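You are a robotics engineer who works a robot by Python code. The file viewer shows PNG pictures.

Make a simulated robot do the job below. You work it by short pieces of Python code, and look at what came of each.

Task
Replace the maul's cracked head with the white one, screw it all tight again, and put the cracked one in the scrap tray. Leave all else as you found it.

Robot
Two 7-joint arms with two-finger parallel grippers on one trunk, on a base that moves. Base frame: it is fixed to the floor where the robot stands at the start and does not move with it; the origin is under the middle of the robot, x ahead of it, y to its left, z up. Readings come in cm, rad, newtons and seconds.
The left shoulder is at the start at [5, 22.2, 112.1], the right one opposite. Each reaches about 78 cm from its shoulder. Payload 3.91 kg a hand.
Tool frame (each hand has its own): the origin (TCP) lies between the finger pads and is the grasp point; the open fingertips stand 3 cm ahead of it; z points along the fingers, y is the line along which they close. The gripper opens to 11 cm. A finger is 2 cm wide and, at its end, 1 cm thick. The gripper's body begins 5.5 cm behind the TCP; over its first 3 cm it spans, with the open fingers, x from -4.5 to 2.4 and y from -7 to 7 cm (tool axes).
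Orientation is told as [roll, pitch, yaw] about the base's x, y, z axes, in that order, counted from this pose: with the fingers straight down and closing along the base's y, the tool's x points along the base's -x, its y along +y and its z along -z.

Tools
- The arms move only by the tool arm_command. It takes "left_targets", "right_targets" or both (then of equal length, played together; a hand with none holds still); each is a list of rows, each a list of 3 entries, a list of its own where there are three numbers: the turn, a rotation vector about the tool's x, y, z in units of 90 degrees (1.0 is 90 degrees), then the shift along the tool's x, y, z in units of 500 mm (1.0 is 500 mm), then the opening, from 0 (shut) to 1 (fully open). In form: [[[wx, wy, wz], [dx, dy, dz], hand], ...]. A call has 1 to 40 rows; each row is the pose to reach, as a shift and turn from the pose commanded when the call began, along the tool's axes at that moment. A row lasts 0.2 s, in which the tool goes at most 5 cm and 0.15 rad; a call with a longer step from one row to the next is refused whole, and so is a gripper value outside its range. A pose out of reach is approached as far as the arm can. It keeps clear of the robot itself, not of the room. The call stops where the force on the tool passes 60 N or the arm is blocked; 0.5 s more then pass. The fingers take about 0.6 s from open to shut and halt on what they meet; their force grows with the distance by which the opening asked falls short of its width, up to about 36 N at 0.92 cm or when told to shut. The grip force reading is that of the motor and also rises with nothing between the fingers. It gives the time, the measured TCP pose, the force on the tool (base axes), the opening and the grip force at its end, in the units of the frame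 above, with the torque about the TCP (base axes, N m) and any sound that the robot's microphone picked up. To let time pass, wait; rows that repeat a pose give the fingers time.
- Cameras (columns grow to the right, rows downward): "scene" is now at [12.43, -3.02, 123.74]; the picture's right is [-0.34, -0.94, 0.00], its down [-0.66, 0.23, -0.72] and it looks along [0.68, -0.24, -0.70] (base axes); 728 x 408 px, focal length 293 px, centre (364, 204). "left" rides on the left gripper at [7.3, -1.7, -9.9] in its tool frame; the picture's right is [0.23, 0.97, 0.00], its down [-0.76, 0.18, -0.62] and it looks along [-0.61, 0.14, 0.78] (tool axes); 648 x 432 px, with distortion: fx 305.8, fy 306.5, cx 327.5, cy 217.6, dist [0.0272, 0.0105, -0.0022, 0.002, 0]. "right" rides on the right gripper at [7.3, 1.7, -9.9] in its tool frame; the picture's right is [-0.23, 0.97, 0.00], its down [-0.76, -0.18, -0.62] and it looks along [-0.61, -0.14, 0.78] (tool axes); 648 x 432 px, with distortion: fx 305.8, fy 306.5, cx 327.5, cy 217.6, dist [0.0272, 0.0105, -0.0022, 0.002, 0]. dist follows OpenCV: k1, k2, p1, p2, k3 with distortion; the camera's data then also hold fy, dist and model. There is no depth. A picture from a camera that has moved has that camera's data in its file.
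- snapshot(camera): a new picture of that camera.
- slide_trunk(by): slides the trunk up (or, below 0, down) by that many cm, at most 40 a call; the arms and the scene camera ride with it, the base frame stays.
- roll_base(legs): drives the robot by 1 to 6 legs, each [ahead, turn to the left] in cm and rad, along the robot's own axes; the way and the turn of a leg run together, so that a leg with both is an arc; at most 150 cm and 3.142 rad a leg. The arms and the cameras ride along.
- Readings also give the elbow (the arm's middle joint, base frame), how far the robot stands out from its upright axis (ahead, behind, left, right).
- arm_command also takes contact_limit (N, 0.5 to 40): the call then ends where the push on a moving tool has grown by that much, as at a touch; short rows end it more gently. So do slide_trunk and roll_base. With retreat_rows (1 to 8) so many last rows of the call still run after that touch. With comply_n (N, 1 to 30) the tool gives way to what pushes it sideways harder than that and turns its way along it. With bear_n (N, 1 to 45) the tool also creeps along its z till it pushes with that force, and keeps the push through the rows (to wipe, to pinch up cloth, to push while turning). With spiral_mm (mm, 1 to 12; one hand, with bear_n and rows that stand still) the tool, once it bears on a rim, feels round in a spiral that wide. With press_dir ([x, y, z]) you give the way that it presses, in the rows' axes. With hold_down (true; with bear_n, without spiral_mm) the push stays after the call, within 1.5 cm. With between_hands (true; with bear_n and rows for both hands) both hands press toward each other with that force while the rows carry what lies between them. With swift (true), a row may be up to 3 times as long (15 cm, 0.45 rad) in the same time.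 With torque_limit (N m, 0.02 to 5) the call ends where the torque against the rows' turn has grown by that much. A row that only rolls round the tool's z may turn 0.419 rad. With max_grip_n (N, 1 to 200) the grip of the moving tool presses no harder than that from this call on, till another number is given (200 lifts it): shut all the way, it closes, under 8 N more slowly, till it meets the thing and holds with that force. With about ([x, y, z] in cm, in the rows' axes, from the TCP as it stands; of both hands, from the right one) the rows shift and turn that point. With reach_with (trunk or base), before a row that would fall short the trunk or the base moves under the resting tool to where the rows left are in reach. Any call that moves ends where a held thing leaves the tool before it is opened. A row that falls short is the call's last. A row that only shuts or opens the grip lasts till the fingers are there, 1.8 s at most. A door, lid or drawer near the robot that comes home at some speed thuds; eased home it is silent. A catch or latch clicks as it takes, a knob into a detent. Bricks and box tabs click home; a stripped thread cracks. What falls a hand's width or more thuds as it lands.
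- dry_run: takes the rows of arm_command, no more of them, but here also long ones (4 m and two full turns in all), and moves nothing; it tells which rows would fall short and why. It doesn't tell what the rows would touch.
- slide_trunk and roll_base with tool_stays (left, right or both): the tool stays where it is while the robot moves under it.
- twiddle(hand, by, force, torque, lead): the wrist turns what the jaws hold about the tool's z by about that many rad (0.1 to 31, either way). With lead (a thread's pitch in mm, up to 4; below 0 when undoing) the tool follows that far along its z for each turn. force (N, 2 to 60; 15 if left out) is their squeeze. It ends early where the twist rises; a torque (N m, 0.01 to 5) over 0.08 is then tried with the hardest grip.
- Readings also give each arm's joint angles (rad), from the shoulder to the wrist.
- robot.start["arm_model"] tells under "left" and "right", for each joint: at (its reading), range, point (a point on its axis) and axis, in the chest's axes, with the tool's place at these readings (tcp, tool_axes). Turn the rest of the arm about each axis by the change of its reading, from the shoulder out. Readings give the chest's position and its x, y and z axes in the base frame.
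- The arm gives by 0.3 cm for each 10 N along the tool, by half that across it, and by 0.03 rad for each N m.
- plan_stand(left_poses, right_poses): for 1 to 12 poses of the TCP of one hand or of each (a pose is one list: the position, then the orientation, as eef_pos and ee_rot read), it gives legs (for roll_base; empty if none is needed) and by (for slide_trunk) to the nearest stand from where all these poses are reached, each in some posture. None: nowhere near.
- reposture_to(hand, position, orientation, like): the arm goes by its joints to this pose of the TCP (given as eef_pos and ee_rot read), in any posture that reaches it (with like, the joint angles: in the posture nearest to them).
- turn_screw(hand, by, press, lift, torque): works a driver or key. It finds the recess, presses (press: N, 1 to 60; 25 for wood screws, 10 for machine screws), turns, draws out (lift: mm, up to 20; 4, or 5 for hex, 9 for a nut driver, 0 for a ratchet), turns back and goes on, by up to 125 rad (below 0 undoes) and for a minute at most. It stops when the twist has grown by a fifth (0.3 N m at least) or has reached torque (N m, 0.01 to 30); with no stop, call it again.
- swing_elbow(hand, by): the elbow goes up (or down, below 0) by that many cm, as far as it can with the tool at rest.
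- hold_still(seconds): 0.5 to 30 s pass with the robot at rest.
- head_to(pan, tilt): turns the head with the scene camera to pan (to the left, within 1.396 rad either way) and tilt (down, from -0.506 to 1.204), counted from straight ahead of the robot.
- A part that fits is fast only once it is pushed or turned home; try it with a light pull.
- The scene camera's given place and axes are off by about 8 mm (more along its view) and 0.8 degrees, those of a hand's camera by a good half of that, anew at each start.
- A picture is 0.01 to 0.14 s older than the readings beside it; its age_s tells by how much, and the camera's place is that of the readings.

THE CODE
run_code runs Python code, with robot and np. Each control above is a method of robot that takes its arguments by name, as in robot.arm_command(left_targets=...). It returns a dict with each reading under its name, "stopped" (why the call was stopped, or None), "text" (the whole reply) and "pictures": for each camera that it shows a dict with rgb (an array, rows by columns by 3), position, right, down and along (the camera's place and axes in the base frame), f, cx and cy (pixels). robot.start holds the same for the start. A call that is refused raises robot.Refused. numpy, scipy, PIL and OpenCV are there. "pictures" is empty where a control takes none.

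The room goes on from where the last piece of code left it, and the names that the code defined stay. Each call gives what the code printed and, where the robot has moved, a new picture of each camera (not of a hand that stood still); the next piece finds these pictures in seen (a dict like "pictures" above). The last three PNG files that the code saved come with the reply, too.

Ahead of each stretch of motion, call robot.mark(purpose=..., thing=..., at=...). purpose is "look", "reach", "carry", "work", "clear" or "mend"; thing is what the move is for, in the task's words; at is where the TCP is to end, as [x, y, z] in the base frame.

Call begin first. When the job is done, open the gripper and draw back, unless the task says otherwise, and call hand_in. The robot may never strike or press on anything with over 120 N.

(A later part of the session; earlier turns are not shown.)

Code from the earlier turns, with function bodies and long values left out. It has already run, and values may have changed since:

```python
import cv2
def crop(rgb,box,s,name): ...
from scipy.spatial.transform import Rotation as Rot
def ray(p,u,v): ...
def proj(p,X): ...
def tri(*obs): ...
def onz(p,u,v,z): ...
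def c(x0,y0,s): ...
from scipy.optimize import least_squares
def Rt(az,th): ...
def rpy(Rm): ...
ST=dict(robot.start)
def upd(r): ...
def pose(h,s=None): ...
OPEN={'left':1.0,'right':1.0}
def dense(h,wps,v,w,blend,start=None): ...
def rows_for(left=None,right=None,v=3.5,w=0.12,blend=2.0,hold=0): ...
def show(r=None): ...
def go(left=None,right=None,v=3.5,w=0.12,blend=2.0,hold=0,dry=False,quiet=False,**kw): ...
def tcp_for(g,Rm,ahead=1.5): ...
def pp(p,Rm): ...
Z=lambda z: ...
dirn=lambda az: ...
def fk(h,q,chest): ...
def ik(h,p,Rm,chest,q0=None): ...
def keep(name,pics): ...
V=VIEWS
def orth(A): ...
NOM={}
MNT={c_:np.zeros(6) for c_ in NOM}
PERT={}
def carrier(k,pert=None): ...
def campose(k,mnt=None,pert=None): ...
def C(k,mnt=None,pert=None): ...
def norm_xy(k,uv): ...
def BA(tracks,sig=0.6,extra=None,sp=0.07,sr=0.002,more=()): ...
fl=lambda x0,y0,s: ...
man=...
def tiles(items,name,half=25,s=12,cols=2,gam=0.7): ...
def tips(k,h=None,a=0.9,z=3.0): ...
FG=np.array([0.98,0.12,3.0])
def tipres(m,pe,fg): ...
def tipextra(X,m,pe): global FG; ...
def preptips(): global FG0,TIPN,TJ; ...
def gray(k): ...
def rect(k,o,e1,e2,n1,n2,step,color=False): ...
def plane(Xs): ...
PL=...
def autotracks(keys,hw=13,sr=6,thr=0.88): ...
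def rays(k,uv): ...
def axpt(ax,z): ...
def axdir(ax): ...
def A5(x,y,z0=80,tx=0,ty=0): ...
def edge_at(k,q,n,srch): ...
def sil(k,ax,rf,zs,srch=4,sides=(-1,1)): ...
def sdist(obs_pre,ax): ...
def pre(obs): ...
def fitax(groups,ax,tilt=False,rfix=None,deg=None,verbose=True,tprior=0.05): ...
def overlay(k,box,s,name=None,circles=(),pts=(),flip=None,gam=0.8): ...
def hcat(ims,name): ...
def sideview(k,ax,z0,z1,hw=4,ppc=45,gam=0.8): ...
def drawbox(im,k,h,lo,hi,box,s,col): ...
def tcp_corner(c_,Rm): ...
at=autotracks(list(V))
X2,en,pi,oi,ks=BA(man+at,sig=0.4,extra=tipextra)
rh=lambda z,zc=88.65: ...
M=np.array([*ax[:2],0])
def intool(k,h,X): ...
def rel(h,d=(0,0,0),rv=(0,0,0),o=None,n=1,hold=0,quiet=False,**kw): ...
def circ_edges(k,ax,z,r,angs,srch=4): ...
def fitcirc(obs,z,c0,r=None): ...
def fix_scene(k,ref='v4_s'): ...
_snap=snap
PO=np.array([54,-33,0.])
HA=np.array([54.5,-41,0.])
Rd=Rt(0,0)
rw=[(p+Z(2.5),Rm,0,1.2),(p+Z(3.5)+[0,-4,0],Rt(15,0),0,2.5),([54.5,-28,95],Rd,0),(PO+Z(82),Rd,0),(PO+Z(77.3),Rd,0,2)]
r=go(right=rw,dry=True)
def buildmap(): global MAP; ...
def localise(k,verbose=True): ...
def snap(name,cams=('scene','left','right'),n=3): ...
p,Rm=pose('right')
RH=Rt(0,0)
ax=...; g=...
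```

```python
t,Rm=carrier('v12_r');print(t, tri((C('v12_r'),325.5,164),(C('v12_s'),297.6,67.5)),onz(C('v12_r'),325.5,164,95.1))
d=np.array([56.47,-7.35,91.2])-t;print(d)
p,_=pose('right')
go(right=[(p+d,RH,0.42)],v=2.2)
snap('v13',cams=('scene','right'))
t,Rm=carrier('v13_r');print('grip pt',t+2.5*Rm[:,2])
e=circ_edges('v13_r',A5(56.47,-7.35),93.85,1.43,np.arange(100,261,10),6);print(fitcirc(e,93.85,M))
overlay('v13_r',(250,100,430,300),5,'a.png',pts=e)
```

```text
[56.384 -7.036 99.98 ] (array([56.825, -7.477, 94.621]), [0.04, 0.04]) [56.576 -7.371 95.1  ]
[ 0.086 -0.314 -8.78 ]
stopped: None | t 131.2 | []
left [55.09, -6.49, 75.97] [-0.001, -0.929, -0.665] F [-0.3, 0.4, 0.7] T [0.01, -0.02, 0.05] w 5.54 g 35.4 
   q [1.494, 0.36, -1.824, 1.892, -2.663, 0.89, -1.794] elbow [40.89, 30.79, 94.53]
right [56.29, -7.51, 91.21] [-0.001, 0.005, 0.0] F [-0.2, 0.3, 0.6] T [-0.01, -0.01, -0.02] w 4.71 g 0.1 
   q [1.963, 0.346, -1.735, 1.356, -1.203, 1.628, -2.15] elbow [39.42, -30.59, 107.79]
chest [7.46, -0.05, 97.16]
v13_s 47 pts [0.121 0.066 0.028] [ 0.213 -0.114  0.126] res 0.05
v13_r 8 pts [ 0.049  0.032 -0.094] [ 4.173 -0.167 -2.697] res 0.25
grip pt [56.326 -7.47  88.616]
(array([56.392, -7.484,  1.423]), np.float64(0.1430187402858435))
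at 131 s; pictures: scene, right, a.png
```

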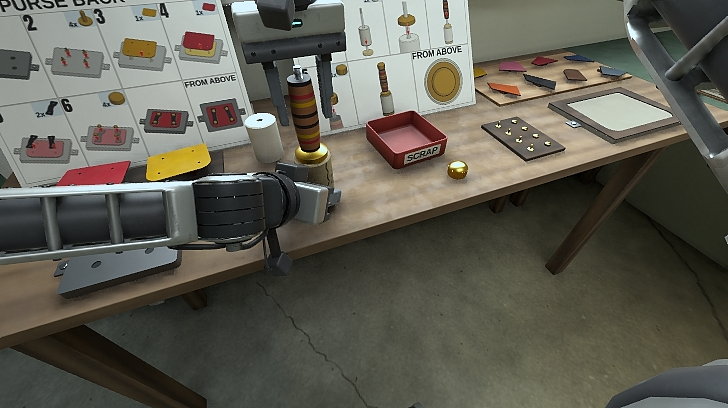

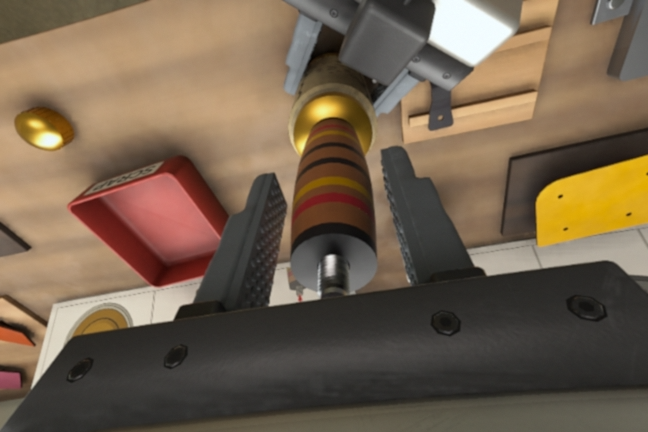

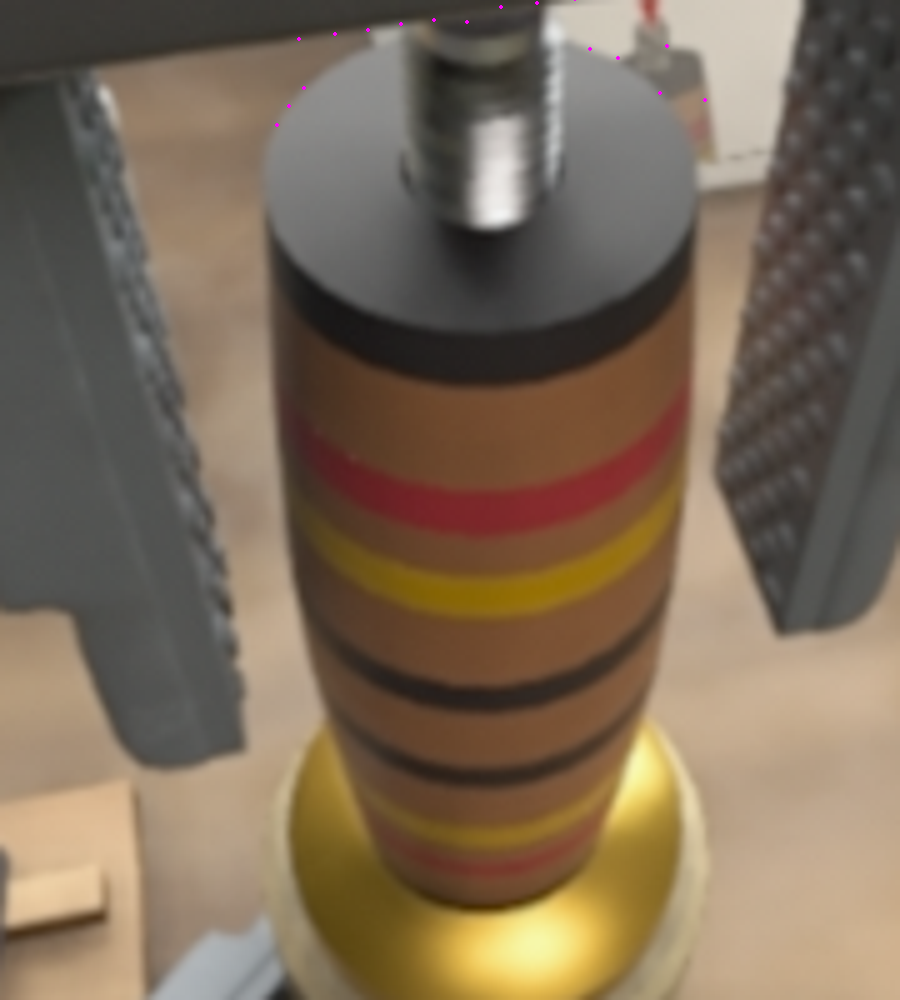

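```python
RS=np.array([0.55,1.0,2.05,2.55,3.05,3.6,4.65,5.08]);RP=np.array([1.71,0.0118])
def hr(s,rp=None): rp=RP if rp is None else rp;return rp[0]-rp[1]*s**2
def ringres(T,Dv,c0,a,s,r):
    cc=c0+s[:,None]*a;u=np.cross(a,[1,0,0]);u/=np.linalg.norm(u);v=np.cross(a,u)
    th=np.linspace(0,2*np.pi,240,endpoint=False);E=np.cos(th)[:,None]*u+np.sin(th)[:,None]*v
    Pn=cc[:,None]+r[:,None,None]*E[None]-T[:,None];dep=np.einsum('nki,ni->nk',Pn,Dv)
    dist=np.linalg.norm(np.cross(Pn,Dv[:,None]),axis=2)+0.02*dep;j=dist.argmin(1);Q=Pn[np.arange(len(j)),j]
    tg=np.cross(a,E[j]);n=np.cross(tg,Dv);n/=np.linalg.norm(n,axis=1)[:,None]
    return np.einsum('ni,ni->n',Q,n)
def handle_obs(k,ax,srch=2.5,amax=60):
    rg=[]
    for i,s0 in enumerate(RS):
        for sg in(-1,1):
            if i==7 and sg==-1: continue
            rg+=[(o,i,sg) for o in circ_edges(k,ax,ax[4]+sg*s0,hr(s0),np.arange(-amax,amax+1,10),srch)]
    return rg
def fit_handle(ks,ax,its=3,srch=2.5,sils=()):
    for it in range(its):
        rg=sum([handle_obs(k,ax,srch) for k in ks],[]);T,Dv,_=pre([o for o,_,_ in rg]);s=np.array([RS[i]*sg for _,i,sg in rg])
        g=sum([sil(k,ax,lambda z:hr(z-ax[4]),ax[4]+np.arange(a,b,.3),3) for k,a,b in sils],[])
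        if g: pg=pre(g);rgs=np.array([hr(o[2]-ax[4]) for o in g])
        f=lambda x:np.r_[ringres(T,Dv,axpt(x,x[4]),axdir(x),s,hr(s)),(sdist(pg,x)-rgs) if g else []]
        so=least_squares(f,ax,loss='soft_l1',f_scale=0.015,x_scale=[1,1,.2,.2,1]);ax=so.x
    print(ks,'handle',np.round(ax,4).tolist(),'n',len(rg),'med %.3f'%np.median(abs(so.fun)),[round(float(np.median(so.fun[:len(s)][s==x])),2) for x in sorted(set(s))])
    return ax,rg
h3,rg3=fit_handle(['v3_l'],A5(56.48,-7.29,88.77),sils=[('v3_l',-4.5,4.5)])
h13,rg=fit_handle(['v13_r'],A5(56.47,-7.35,88.77))
print('tool',intool('v13_r','right',axpt(h13,h13[4])),axdir(h13)@carrier('v13_r')[1])
overlay('v13_r',(250,100,430,300),5,'a.png',pts=[o for o,_,_ in rg])
```

```text
['v3_l'] handle [56.9205, -7.5558, -0.0039, 0.0127, 88.7181] n 195 med 0.024 [-0.03, -0.03, 0.03, 0.01, -0.0, 0.02, -0.03, 0.03, -0.01, 0.01, -0.0, -0.01, 0.03, 0.04, -0.02]
['v13_r'] handle [56.2292, -7.322, -0.0104, 0.0136, 89.0574] n 156 med 0.024 [0.06, 0.03, -0.03, -0.02, -0.03, -0.01, -0.0, 0.02, 0.02, 0.01, -0.01, -0.0, 0.03, -0.04, 0.01]
tool [0.1   0.149 2.059] [ 0.015  0.017 -1.   ]
at 131 s; pictures: a.png
```

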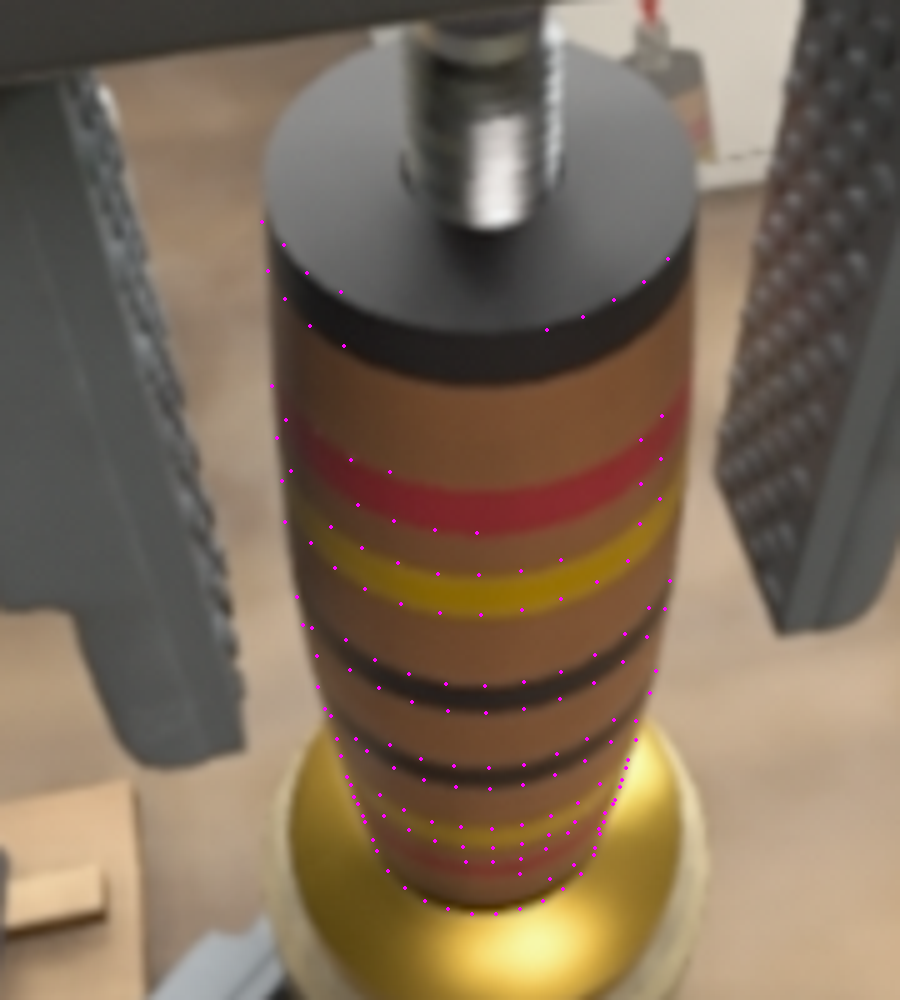

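```python
robot.mark(purpose='reach',thing="maul's handle",at=list(M+Z(91.2)))
rel('right',d=(0.1,0.12,0),o=0.0)
snap('v14',cams=('scene','right'))
p,Rm=pose('right');HANDLE_GRIP=(p,Rm)
robot.mark(purpose='carry',thing="maul's handle",at=list(HA+Z(80.7)))
go(right=[(p+Z(12.4),Rm,0)],v=1.3)
snap('v15',cams=('scene','right'))
hcat([sideview('v15_s',A5(*M[:2]),82,106,ppc=42,hw=4),overlay('v15_r',(250,60,430,300),4)],'a.png')
```

```text
stopped: None | t 131.9 | []
left [55.09, -6.49, 75.97] [-0.001, -0.929, -0.665] F [0.2, 0.4, -0.7] T [0.0, 0.01, -0.02] w 5.54 g 34.9 
   q [1.494, 0.36, -1.824, 1.892, -2.663, 0.89, -1.794] elbow [40.89, 30.79, 94.53]
right [56.51, -7.39, 91.18] [-0.003, 0.005, -0.002] F [-0.5, 0.0, 0.3] T [-0.01, 0.02, 0.01] w 3.34 g 35.8 
   q [1.963, 0.342, -1.735, 1.353, -1.203, 1.628, -2.15] elbow [39.15, -30.49, 107.78]
chest [7.46, -0.05, 97.16]
v14_s 49 pts [0.123 0.067 0.026] [ 0.212 -0.111  0.112] res 0.04
v14_r 9 pts [-0.099  0.069  0.044] [-0.239  0.157  0.321] res 0.26
stopped: None | t 134.6 | []
left [55.09, -6.49, 75.97] [-0.001, -0.929, -0.665] F [-0.1, -0.8, -0.2] T [-0.01, 0.01, 0.05] w 5.54 g 35.5 
   q [1.496, 0.36, -1.824, 1.892, -2.663, 0.89, -1.796] elbow [40.89, 30.79, 94.53]
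right [56.58, -7.35, 103.53] [-0.001, 0.005, 0.0] F [-0.6, -0.5, -1.3] T [-0.01, -0.03, 0.04] w 3.34 g 36.3 
   q [2.124, 0.223, -1.63, 1.035, -1.124, 1.897, -2.272] elbow [37.55, -27.09, 112.67]
chest [7.46, -0.05, 97.16]
v15_s 52 pts [0.127 0.067 0.023] [ 0.194 -0.106  0.131] res 0.05
v15_r 28 pts [-0.088 -0.018  0.01 ] [-0.239  1.82  -0.199] res 0.12
at 135 s; pictures: scene, right, a.png
```

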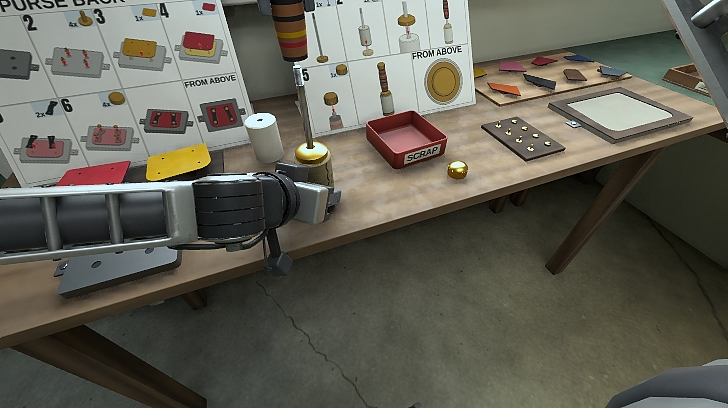

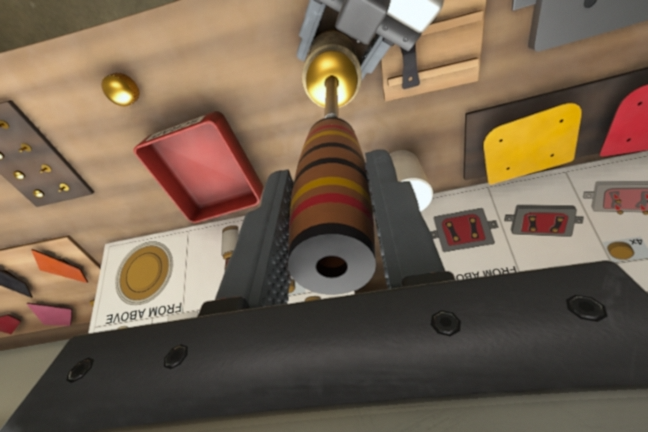

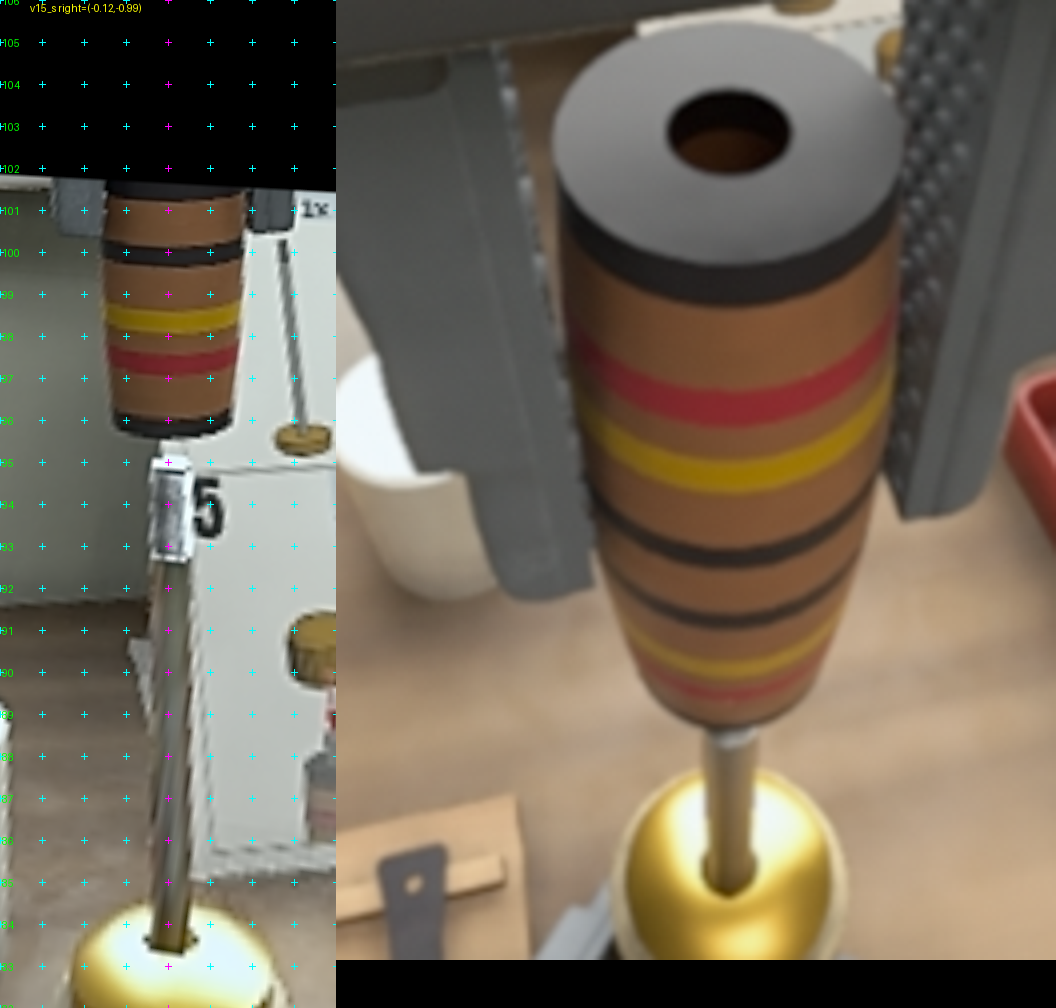

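```python
def boxpts(lo,hi,st=0.8):
    g=[np.linspace(a,b,max(2,int(abs(b-a)/st)+1)) for a,b in zip(lo,hi)];return np.stack(np.meshgrid(*g),-1).reshape(-1,3)
def handpts(h,w):
    sy=-1 if h=='left' else 1;P_={}
    P_['finger']=np.vstack([boxpts((-1,s*(w/2+.1),-5.5),(1,s*(w/2+1.1),2.95),.5) for s in(-1,1)]+[boxpts((-1,s*(w/2+1),-5.5),(1,s*(w/2+1.5),0.3)) for s in(-1,1)])
    P_['body']=np.vstack([boxpts((-2.4,-5.8,-10),(2.4,5.8,-5.5)),boxpts((-4.5,-2,-10),(-2.4,2,-6.2)),boxpts((-3.8,-3.8,-22),(3.8,3.8,-10),1.5)])
    P_['cam']=boxpts((-1.4,-1.4,-5.2),(1.4,1.4,-1.0))@NOM[h][1].T+NOM[h][0]
    return P_
OBS={'rod':('c',56.47,-7.33,0.5,95.2),'head':('c',56.47,-7.33,2.8,83.5),'white':('c',72.3,-0.97,2.8,81.3),'pommel':('c',54,-33.1,1.75,75.4),
 'table':('b',47.2,100,-110,45,73.22),'board':('b',53.7,63,-1.8,9.2,74.4),'strap':('b',55,61.5,0,2.2,75.4),'plate':('b',50,61.5,12,30.5,74.6),'yellow':('b',66.5,77,8,35,77),
 'trayN':('b',59.3,60.5,-34.5,-23,77.5),'trayF':('b',70.3,71.5,-34.5,-22.5,77.5),'trayL':('b',59.3,71.5,-23.3,-22.4,77.5),'trayR':('b',59.3,71.5,-34.7,-33.7,77.5),'rivets':('b',53,67,-58,-47.5,75.8),'sheet1':('b',76.5,90,-53,-10,85),'sheet2':('b',79,90,0,43,85)}
def odist(o,X_):
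    dz=X_[:,2]-o[-1]
    if o[0]=='c': dh=np.hypot(X_[:,0]-o[1],X_[:,1]-o[2])-o[3]
    else:
        dx=np.maximum(o[1]-X_[:,0],X_[:,0]-o[2]);dy=np.maximum(o[3]-X_[:,1],X_[:,1]-o[4]);dh=np.where((dx>0)&(dy>0),np.hypot(dx,dy),np.maximum(dx,dy))
    return np.where((dh>0)&(dz>0),np.hypot(dh,dz),np.maximum(dh,dz)).min()
def clear(h,wps,v=3.5,w=.12,blend=2.0,held=None,lim=2.5,start=None):
    B,T=dense(h,wps,v,w,blend,start);p,Rm=start or pose(h);out={}
    for b in B[::8].tolist()+[B[-1].tolist()]:
        Q=Rm@Rot.from_rotvec(b[:3]).as_matrix();t=p+Rm@np.array(b[3:6]);hp=handpts(h,max(b[6]*11,ST[h+'_width'] if OPEN[h]==0 else 0))
        if held is not None: hp['held']=held
        for n,x in hp.items():
            X_=x@Q.T+t
            for on,o in OBS.items(): out[(n,on)]=min(out.get((n,on),99),odist(o,X_))
    print(h,'clearances',{k:round(float(x),1) for k,x in out.items() if x<lim})
W=np.array([72.33,-0.96,0]);RW=Rt(-25,52);Wg=tcp_for(W+Z(78.2),RW)
pl,Rl=pose('left');p,Rm=pose('right')
lw=[(pl-5*dirn(-38)+Z(3.8),Rl,0.72,2.2),([54.5,5.5,82],Rt(-30,52),0.72),(Wg-6*dirn(-25)+Z(2),RW,0.72)]
rw=[(p+[-.3,-6,0.6],Rm,0,2.5),([54.7,-36,97],Rm,0),(HA+Z(86),Rm,0),(HA+Z(81.5),Rm,0,2)]
OPEN['left']=0.68;clear('left',lw);clear('right',rw);r=go(left=lw,right=rw,dry=True);OPEN['left']=0.0
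```

```text
left clearances {('finger', 'head'): 0.8, ('finger', 'table'): 0.2, ('finger', 'board'): 0.7, ('finger', 'strap'): 1.4, ('finger', 'yellow'): 2.1, ('body', 'head'): 1.1, ('body', 'strap'): 2.1}
right clearances {}
17 rows every row is in reach
at 135 s; pictures: scene
```

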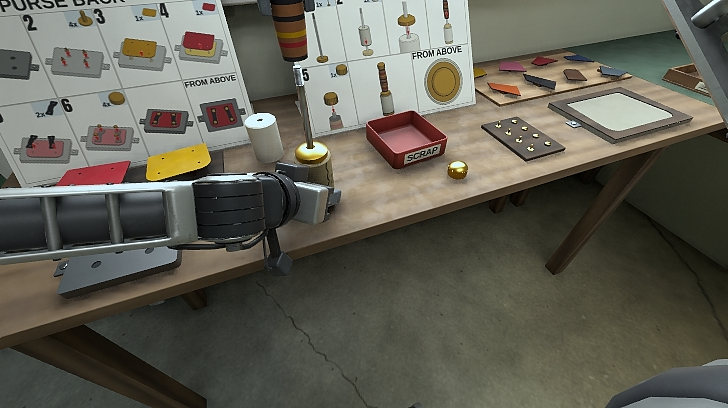

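```python
robot.mark(purpose='clear',thing="maul's foot and head",at=list(map(float,pl)))
rel('left',o=0.68,quiet=True)
robot.mark(purpose='carry',thing="maul's handle",at=list(HA+Z(80.7)))
go(left=lw,right=rw)
rel('right',d=(0,0,-1.3),n=8,contact_limit=3)
snap('v16')
hcat([sideview('v16_s',A5(*M[:2]),70,98,ppc=36,hw=4),sideview('v16_s',A5(*HA[:2]),70,88,ppc=45,hw=4)],'a.png')
```

```text
stopped: None | t 139.0 | []
left [65.99, 2.17, 81.22] [-0.003, -0.905, -0.432] F [-0.1, -0.2, 0.0] T [0.0, -0.02, 0.02] w 7.79 g 0.2 
   q [1.646, 0.471, -1.805, 1.669, -2.354, 0.808, -1.969] elbow [39.88, 34.03, 98.37]
right [54.29, -40.93, 81.45] [-0.001, 0.004, -0.002] F [-0.3, 0.3, -0.8] T [-0.02, 0.01, -0.01] w 3.34 g 35.6 
   q [1.908, 1.127, -1.927, 1.478, -1.424, 1.539, -2.817] elbow [26.78, -48.26, 101.1]
chest [7.63, 0.0, 97.11]
stopped: stopped in row 8 (right hand): the force on the tool changed by as much as was asked; the commanded pose now lies on the row's line, as far along as the tool got | t 141.1 | []
left [65.96, 2.18, 81.2] [-0.003, -0.905, -0.432] F [0.8, -0.1, 0.0] T [0.04, 0.02, -0.01] w 7.79 g 0.1 
   q [1.646, 0.471, -1.805, 1.67, -2.356, 0.81, -1.969] elbow [39.88, 34.03, 98.37]
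right [54.29, -41.03, 80.48] [-0.003, 0.004, 0.0] F [0.2, 0.7, 0.5] T [-0.02, 0.02, -0.01] w 3.34 g 36.5 
   q [1.888, 1.127, -1.927, 1.482, -1.431, 1.52, -2.815] elbow [26.42, -48.03, 100.94]
chest [7.63, 0.01, 97.1]
v16_s 38 pts [-0.021  0.029 -0.085] [ 0.16   0.219 -0.099] res 0.04
v16_l 17 pts [-0.012  0.135 -0.037] [-0.357 -2.286 -2.195] res 0.12
v16_r 4 pts [ 0.103 -0.05  -0.071] [0.73  0.017 0.276] res 0.18
at 141 s; pictures: scene, right, left, a.png
```

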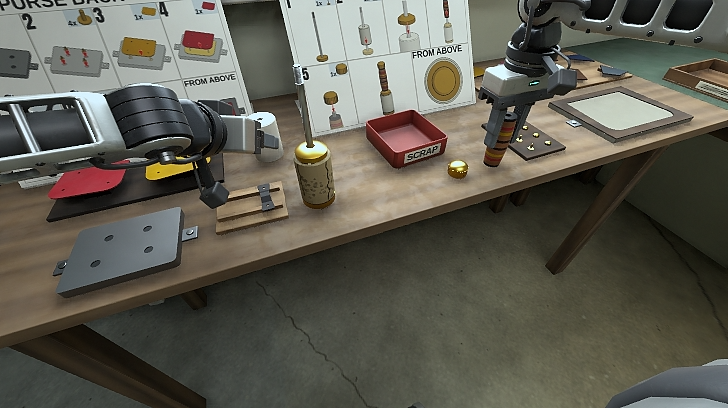

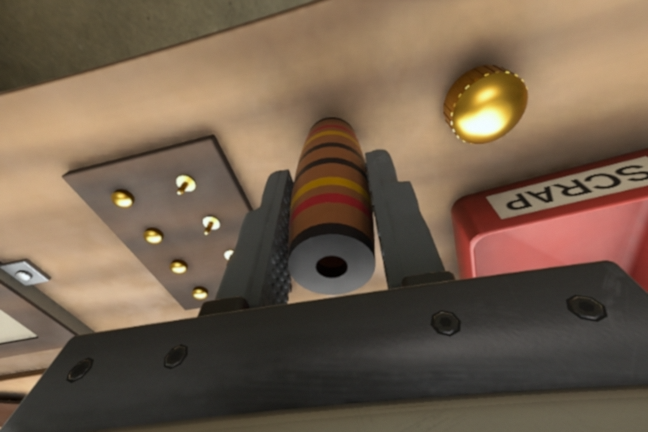

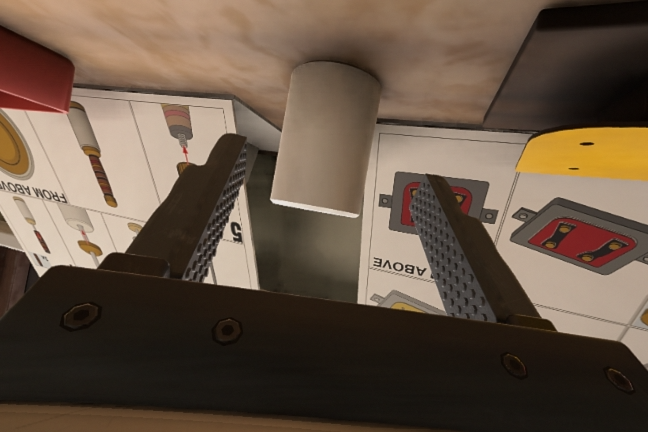

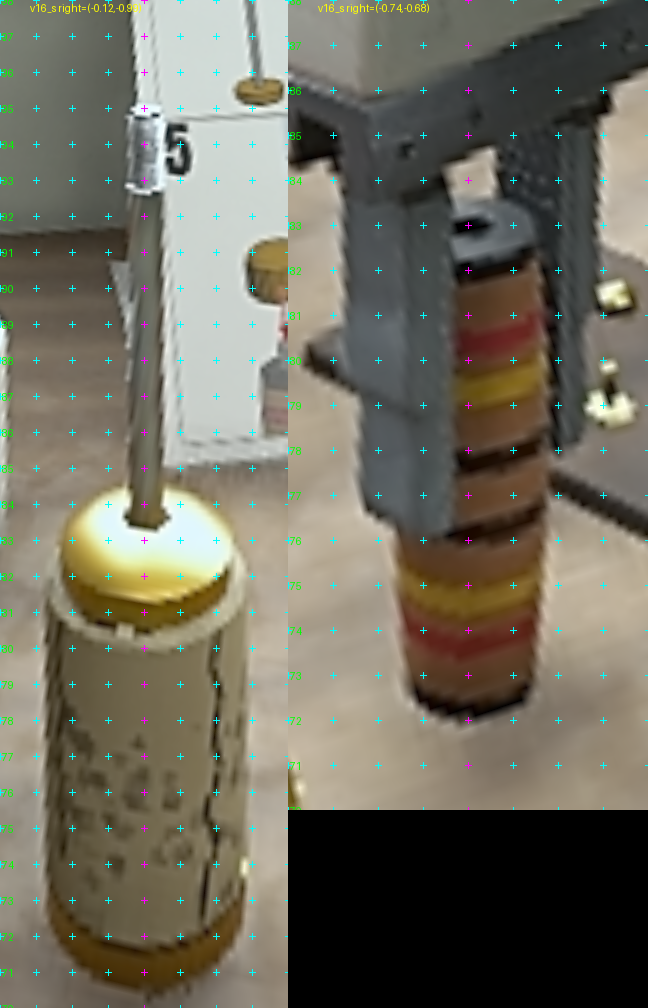

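```python
HANDLE_AT=pose('right')
aw=A5(*W[:2])
for it in range(2):
    g=sil('v16_l',aw,2.78,np.arange(74,80.8,.3),5)+sil('v4_s',aw,2.78,np.arange(74,80.8,.3),2)+sil('v3_l',aw,2.78,np.arange(74,80.8,.3),3);aw,_=fitax([g],aw)
overlay('v16_l',(250,40,410,240),5,'a.png',pts=g,circles=[(aw,73.2,2.75),(aw,81.2,2.6)])
W=np.array([*aw[:2],0]);Wg=tcp_for(W+Z(78.2),RW)
def corr(k):
    return carrier(k)[0]-pose(V[k]['cam'],V[k]['st'])[0]
p,Rm=pose('right');RC=Rt(25,55);Cg=tcp_corner(M+Z(82.45)+0.15*dirn(25),RC)
OBS['handle']=('c',54.35,-41.05,1.72,83.4)
lw=[(Wg-corr('v16_l'),RW,0.68,1.0)]
rw=[(p+Z(8),Rm,0.5,2.5),([51,-28,90],Rt(12,28),0.6),(Cg-6*dirn(25)+Z(1.5),RC,0.62)]
OPEN['right']=0.45;clear('left',lw);clear('right',rw);r=go(left=lw,right=rw,dry=True);OPEN['right']=0.0
if 'every row' in r['text']:
    robot.mark(purpose='clear',thing="maul's handle",at=list(map(float,p+Z(8))))
    upd(robot.arm_command(right_targets=[[[0,0,0],[0,0,0],0.45]]));OPEN['right']=0.45
    robot.mark(purpose='reach',thing="maul's brass collar",at=list(map(float,Cg)))
    go(left=lw,right=rw)
    snap('v17')
```

```text
axis [72.6717, -0.9808, 0.0, 0.0, 80.0] r [array([2.803])] [np.float64(77.3)]
   [((0, 'v16_l', -1), 23, 0.006), ((0, 'v16_l', 1), 23, -0.008), ((0, 'v3_l', -1), 23, -0.047), ((0, 'v3_l', 1), 23, 0.036), ((0, 'v4_s', -1), 23, 0.014), ((0, 'v4_s', 1), 23, -0.01)]
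axis [72.6751, -0.983, 0.0, 0.0, 80.0] r [array([2.801])] [np.float64(77.3)]
   [((0, 'v16_l', -1), 23, 0.007), ((0, 'v16_l', 1), 23, -0.007), ((0, 'v3_l', -1), 23, -0.043), ((0, 'v3_l', 1), 23, 0.037), ((0, 'v4_s', -1), 23, 0.016), ((0, 'v4_s', 1), 23, -0.007)]
left clearances {('finger', 'white'): 1.0}
right clearances {('finger', 'handle'): 0.8}
15 rows every row is in reach
stopped: None | t 145.2 | []
left [71.57, -0.44, 79.08] [-0.003, -0.905, -0.432] F [0.4, -0.6, -0.3] T [-0.01, -0.01, 0.03] w 7.54 g 0.1 
   q [1.593, 0.286, -1.815, 1.321, -2.251, 0.681, -2.112] elbow [41.88, 28.82, 97.62]
right [49.48, -10.59, 86.7] [0.003, -0.958, 0.431] F [-0.1, 0.1, 0.3] T [0.02, 0.01, -0.03] w 6.68 g 0.1 
   q [1.834, 0.949, -1.817, 2.457, -2.442, 1.066, -1.766] elbow [31.11, -45.63, 101.33]
chest [7.52, -0.09, 96.92]
v17_s 38 pts [0.091 0.122 0.002] [ 0.188  0.001 -0.042] res 0.07
v17_l 7 pts [ 0.031 -0.023  0.047] [ 0.103 -1.479 -0.052] res 0.14
v17_r 19 pts [ 0.058  0.102 -0.02 ] [ 1.619 -0.158  0.76 ] res 0.21
at 145 s; pictures: scene, right, left, a.png
```

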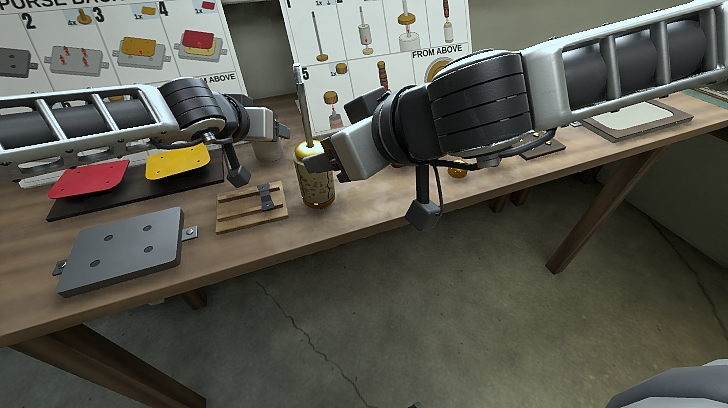

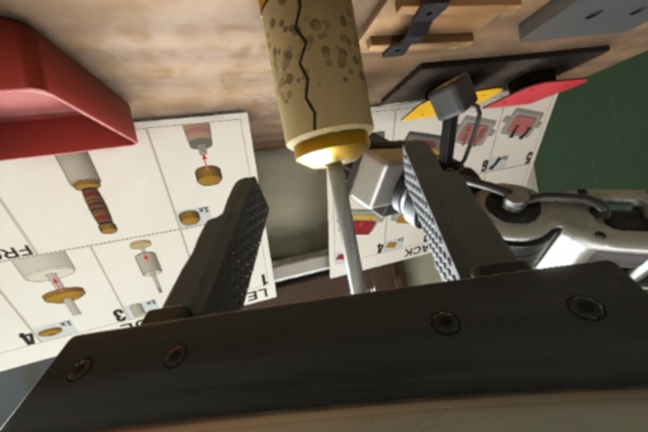

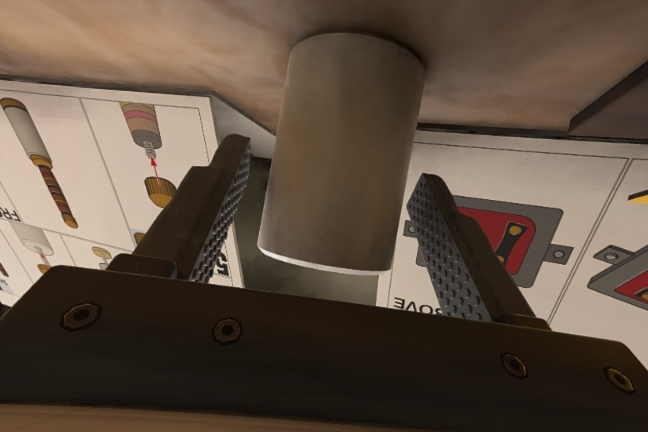

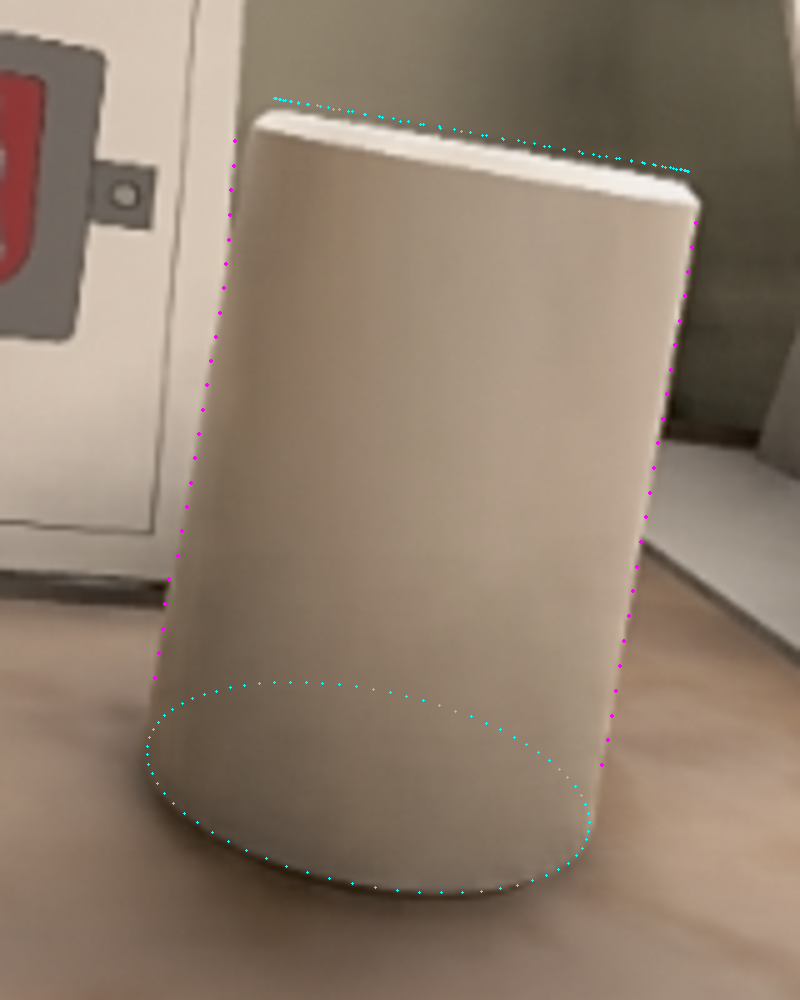

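```python
use=[k for k in V if k.split('_')[0] in('v0','v2','v3','v4')]+['v10_r','v12_r','v15_r','v16_l','v17_l','v17_r','v13_r']
at=autotracks(use);print(len(at))
import inspect
src_BA=BA
def BA(tracks,sig=0.6,extra=None,sp=0.07,sr=0.002,more=()):
    ks=sorted({k for t in tracks for k in t}|set(more));ki={k:i for i,k in enumerate(ks)}
    oi=np.array([ki[k] for t in tracks for k in t]);pi=np.array([j for j,t in enumerate(tracks) for k in t])
    xy=np.array([norm_xy(k,t[k])[0] for t in tracks for k in t]);d0=np.c_[xy,np.ones(len(xy))];d0/=np.linalg.norm(d0,axis=1)[:,None]
    cams=['scene','left','right'];sm=np.r_[[.6,.6,.6,.012,.012,.012],[.35]*3,[.007]*3,[.35]*3,[.007]*3]
    sv=np.concatenate([[.08]*3+[.0004]*3 if V[k]['cam']=='scene' else [sp]*3+[sr]*3 for k in ks]);sc=np.r_[sm,sv]
    def unpack(x):
        x=x*sc;return {c_:x[6*i:6*i+6] for i,c_ in enumerate(cams)},{k:x[18+6*i:24+6*i] for i,k in enumerate(ks)}
    def core(x):
        m,pe=unpack(x);cp=[campose(k,m,pe) for k in ks];T=np.array([a for a,b in cp])[oi];Q=np.array([b for a,b in cp])[oi]
        d=np.einsum('nij,nj->ni',Q,d0);Mx=np.eye(3)-d[:,:,None]*d[:,None,:];w=np.ones(len(d))
        for it in range(2):
            A=np.zeros((len(tracks),3,3));b=np.zeros((len(tracks),3))
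            np.add.at(A,pi,Mx*w[:,None,None]);np.add.at(b,pi,np.einsum('nij,nj->ni',Mx,T)*w[:,None])
            X=np.linalg.solve(A,b[:,:,None])[:,:,0];w=1e3/np.sum((X[pi]-T)**2,1)
        cc=np.einsum('nij,ni->nj',Q,X[pi]-T)
        return X,(cc[:,:2]/cc[:,2:]-xy)*300,m,pe
    def f(x):
        X,e,m,pe=core(x);e=e/sig;n=np.linalg.norm(e,axis=1)[:,None]+1e-9
        e=e*np.sqrt(4*np.log1p(n**2/4))/n
        return np.r_[e.ravel(),x,extra(X,m,pe) if extra else []]
    x0=np.r_[np.concatenate([MNT[c_] for c_ in cams]),np.concatenate([PERT.get(k,np.zeros(6)) for k in ks])]/sc
    s=least_squares(f,x0,max_nfev=12);X,e,m,pe=core(s.x);MNT.update(m);PERT.update(pe)
    sd=np.sqrt(np.diag(np.linalg.inv(s.jac.T@s.jac)))*sc
    for i,c_ in enumerate(cams): print(c_,m[c_][:3],np.degrees(m[c_][3:]),'sd',sd[6*i:6*i+3],np.degrees(sd[6*i+3:6*i+6]))
    en=np.linalg.norm(e,axis=1)
    for k in ks: print(' ',k,(oi==ki[k]).sum(),'med %.2f'%(np.median(en[oi==ki[k]]) if (oi==ki[k]).any() else 0),pe[k][:3],pe[k][3:]*1000)
    return X,en,pi,oi,ks
X2,en,pi,oi,ks=BA(man+at,sig=0.35,extra=tipextra);print(X2[:5],FG)
buildmap()
for k in('v16_s','v17_s','v15_s'): localise(k)
for it in range(2):
    g=sil('v16_l',aw,2.8,np.arange(74,79,.3),3)+sil('v17_l',aw,2.8,np.arange(74,80.6,.3),6)+sil('v4_s',aw,2.8,np.arange(74,80.6,.3),2);aw,_=fitax([g],aw)
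a17,_=fitax([[o for o in g if o[0]=='v17_l']],aw,rfix=[2.8]);print('white in tool',intool('v17_l','left',axpt(a17,78.2)))
am=A5(*M[:2])
for it in range(2):
    g=sil('v17_r',am,2.8,np.arange(75,81.8,.3),5)+sil('v16_s',am,2.8,np.arange(74,81.8,.3),2);am,_=fitax([g],am,rfix=[2.8])
gr=sil('v17_r',am,.43,np.arange(84.3,92,.3),4);fitax([gr],am,rfix=[.43]);print(np.median(sdist(pre(gr),am)))
hcat([sideview('v17_r',am,78,89,ppc=80,hw=4),overlay('v17_r',(270,100,390,200),6,circles=[(am,82.3,2.4),(am,83,2.4)])],'a.png')
```

```text
104
scene [-0.66   0.228 -0.94 ] [-0.64  -0.476  0.666] sd [0.079 0.075 0.098] [0.079 0.063 0.064]
left [-0.241 -0.23   0.75 ] [-0.505 -0.136  0.409] sd [0.032 0.027 0.056] [0.085 0.083 0.07 ]
right [0.005 0.007 0.418] [ 0.352 -0.574 -0.15 ] sd [0.031 0.024 0.059] [0.074 0.067 0.065]
  v0_l 82 med 0.15 [0.001 0.02  0.003] [ 0.328 -0.696  0.611]
  v0_r 32 med 0.30 [ 0.036 -0.013 -0.058] [ 0.046  0.184 -0.319]
  v0_s 97 med 0.11 [-0.019  0.029 -0.005] [-0.133  0.035  0.033]
  v10_r 31 med 0.17 [-0.048 -0.015  0.024] [-0.453  0.965  0.646]
  v12_r 29 med 0.18 [-0.028  0.103 -0.071] [-0.927  2.041  0.099]
  v13_r 15 med 0.27 [ 0.085 -0.005 -0.059] [ 0.864 -0.441 -0.504]
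  v15_r 35 med 0.18 [-0.089 -0.071  0.004] [-0.368  1.606  0.586]
  v16_l 14 med 0.11 [-0.036  0.041 -0.017] [0.16  0.163 0.923]
  v17_l 5 med 0.32 [-0.    -0.06   0.037] [ 0.406  0.051 -0.851]
  v17_r 15 med 0.21 [-0.01   0.051 -0.03 ] [1.721 0.532 1.15 ]
  v2_l 68 med 0.17 [-0.044  0.032  0.045] [ 0.996 -0.509  0.053]
  v2_r 21 med 0.38 [ 0.022 -0.016  0.088] [-1.062 -1.301  0.45 ]
  v2_s 88 med 0.10 [ 0.027  0.003 -0.024] [0.033 0.065 0.115]
  v3_l 35 med 0.12 [ 0.09   0.009 -0.045] [0.576 1.246 2.424]
  v3_r 13 med 0.17 [ 0.008 -0.069  0.033] [-1.444 -0.791 -0.743]
  v3_s 74 med 0.09 [ 0.015  0.017 -0.03 ] [-0.028  0.021  0.057]
  v4_l 19 med 0.07 [0.043 0.017 0.039] [-0.941 -0.971 -3.123]
  v4_r 4 med 0.13 [-0.021 -0.029  0.02 ] [-0.977  0.262 -1.185]
  v4_s 67 med 0.08 [-0.035 -0.045  0.043] [ 0.148 -0.112 -0.206]
[[55.946  0.866 74.599]
 [60.517  1.03  74.549]
 [53.77  -1.805 73.399]
 [72.343 -1.041 81.151]
 [69.743 11.023 76.512]] [0.988 0.101 2.985]
v16_s 37 pts [-0.016  0.014 -0.106] [ 0.189  0.14  -0.018] res 0.06
v17_s 36 pts [ 0.087  0.11  -0.012] [ 0.158 -0.037 -0.01 ] res 0.07
v15_s 52 pts [0.136 0.06  0.011] [ 0.223 -0.127  0.164] res 0.05
axis [72.72, -1.0534, 0.0, 0.0, 80.0] r [array([2.815])] [np.float64(76.94)]
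   [((0, 'v16_l', -1), 17, -0.036), ((0, 'v16_l', 1), 17, 0.016), ((0, 'v17_l', -1), 22, 0.023), ((0, 'v17_l', 1), 22, -0.018), ((0, 'v4_s', -1), 22, -0.009), ((0, 'v4_s', 1), 22, 0.004)]
axis [72.7223, -1.0534, 0.0, 0.0, 80.0] r [array([2.814])] [np.float64(76.94)]
   [((0, 'v16_l', -1), 17, -0.039), ((0, 'v16_l', 1), 17, 0.017), ((0, 'v17_l', -1), 22, 0.02), ((0, 'v17_l', 1), 22, -0.017), ((0, 'v4_s', -1), 22, -0.008), ((0, 'v4_s', 1), 22, 0.003)]
axis [72.665, -1.0142, 0.0, 0.0, 80.0] r [array([2.806])] [np.float64(77.15)]
   [((0, 'v17_l', -1), 22, -0.001), ((0, 'v17_l', 1), 22, 0.004)]
white in tool [-0.027 -0.004  1.518]
axis [56.5694, -7.4388, 0.0, 0.0, 80.0] r [array([2.694])] [np.float64(78.01)]
   [((0, 'v16_s', -1), 26, -0.004), ((0, 'v16_s', 1), 26, -0.013), ((0, 'v17_r', -1), 23, 0.002), ((0, 'v17_r', 1), 23, -0.001)]
axis [56.5713, -7.4376, 0.0, 0.0, 80.0] r [array([2.798])] [np.float64(78.01)]
   [((0, 'v16_s', -1), 26, -0.005), ((0, 'v16_s', 1), 26, -0.012), ((0, 'v17_r', -1), 23, 0.002), ((0, 'v17_r', 1), 23, -0.001)]
axis [54.2359, -8.2741, 0.0, 0.0, 80.0] r [array([0.476])] [np.float64(88.05)]
   [((0, 'v17_r', -1), 26, -0.002), ((0, 'v17_r', 1), 26, -0.011)]
0.47641517796509847
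at 145 s; pictures: a.png
```

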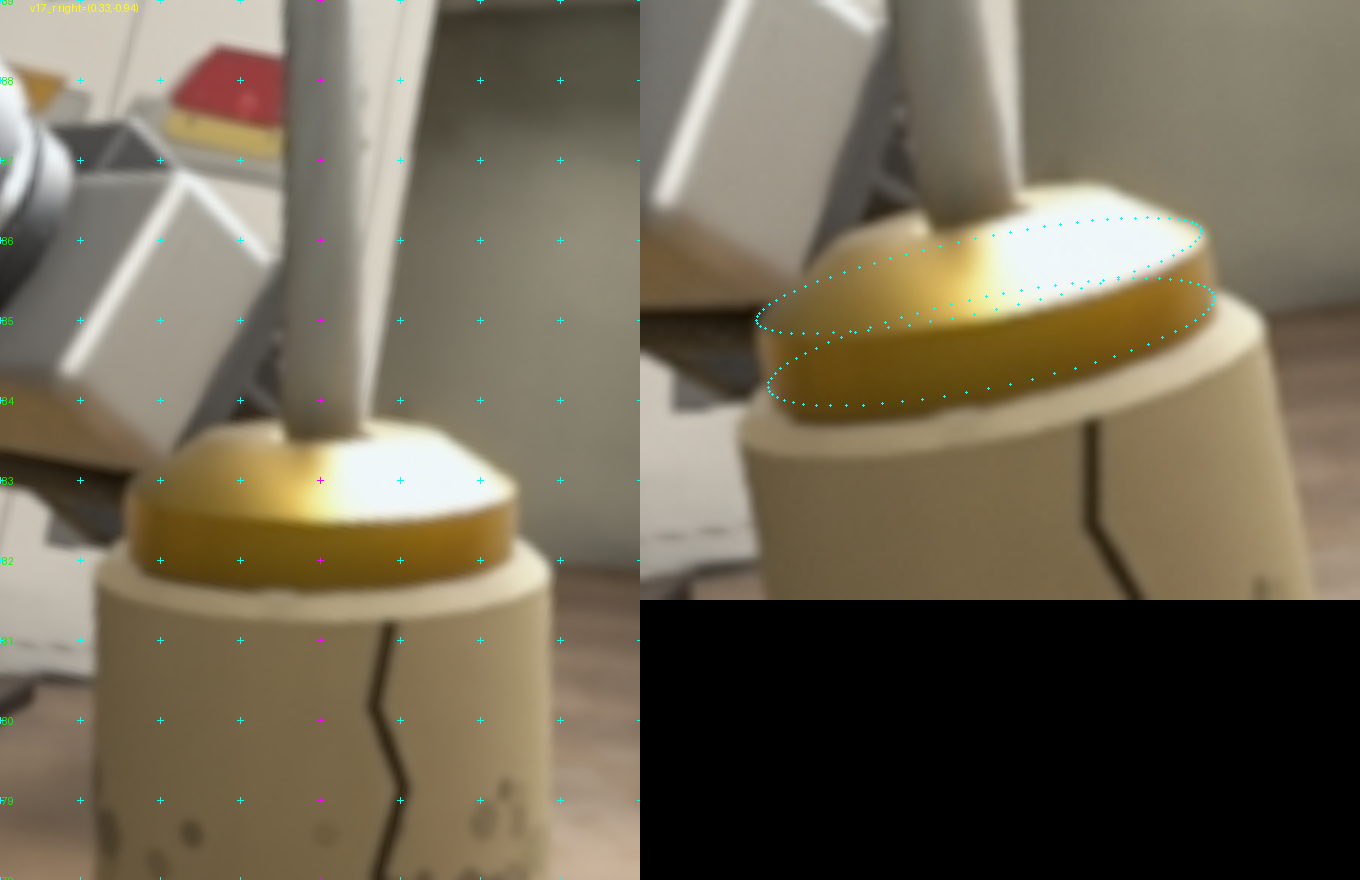

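```python
M=np.array([56.55,-7.43,0]);ZT=73.1
OBS['rod']=('c',*M[:2],.5,95.1);OBS['head']=('c',*M[:2],2.8,82.15);OBS['table']=('b',47.2,100,-110,45,ZT)
Cg=tcp_corner(M+Z(82.33)+0.1*dirn(25),RC)
robot.mark(purpose='reach',thing="maul's brass collar",at=list(map(float,Cg)))
go(right=[(Cg-corr('v17_r'),RC,0.58)],v=1.6)
snap('v18',cams=('scene','right'))
def corner(k): 
    t,Rm=carrier(k);return t+Rm@[1,0,2.97]
g=sil('v18_r',am,2.8,np.arange(77,81.6,.3),5);a18,_=fitax([g],am,rfix=[2.8]);print('corner',corner('v18_r'))
hcat([sideview('v18_r',a18,78,88,ppc=90,hw=5)],'a.png')
```

```text
stopped: None | t 146.7 | []
left [71.57, -0.43, 79.09] [-0.003, -0.906, -0.432] F [0.6, 0.4, 0.2] T [-0.01, -0.05, 0.01] w 7.54 g 0.0 
   q [1.593, 0.286, -1.815, 1.321, -2.251, 0.681, -2.112] elbow [41.88, 28.82, 97.62]
right [55.21, -8.0, 84.74] [-0.008, -0.963, 0.437] F [1.1, 0.7, 0.4] T [0.0, 0.0, -0.03] w 6.34 g 0.0 
   q [1.752, 0.801, -1.82, 2.229, -2.494, 0.99, -1.785] elbow [34.51, -42.31, 100.75]
chest [7.53, -0.09, 96.92]
v18_s 34 pts [ 0.081  0.109 -0.011] [ 0.304 -0.031 -0.058] res 0.06
v18_r 11 pts [-0.171 -0.029 -0.02 ] [2.006 0.958 2.556] res 0.18
axis [56.4554, -7.4095, 0.0, 0.0, 80.0] r [array([2.827])] [np.float64(79.25)]
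   [((0, 'v18_r', -1), 16, -0.001), ((0, 'v18_r', 1), 16, -0.007)]
corner [56.737 -7.251 82.203]
at 147 s; pictures: scene, right, a.png
```

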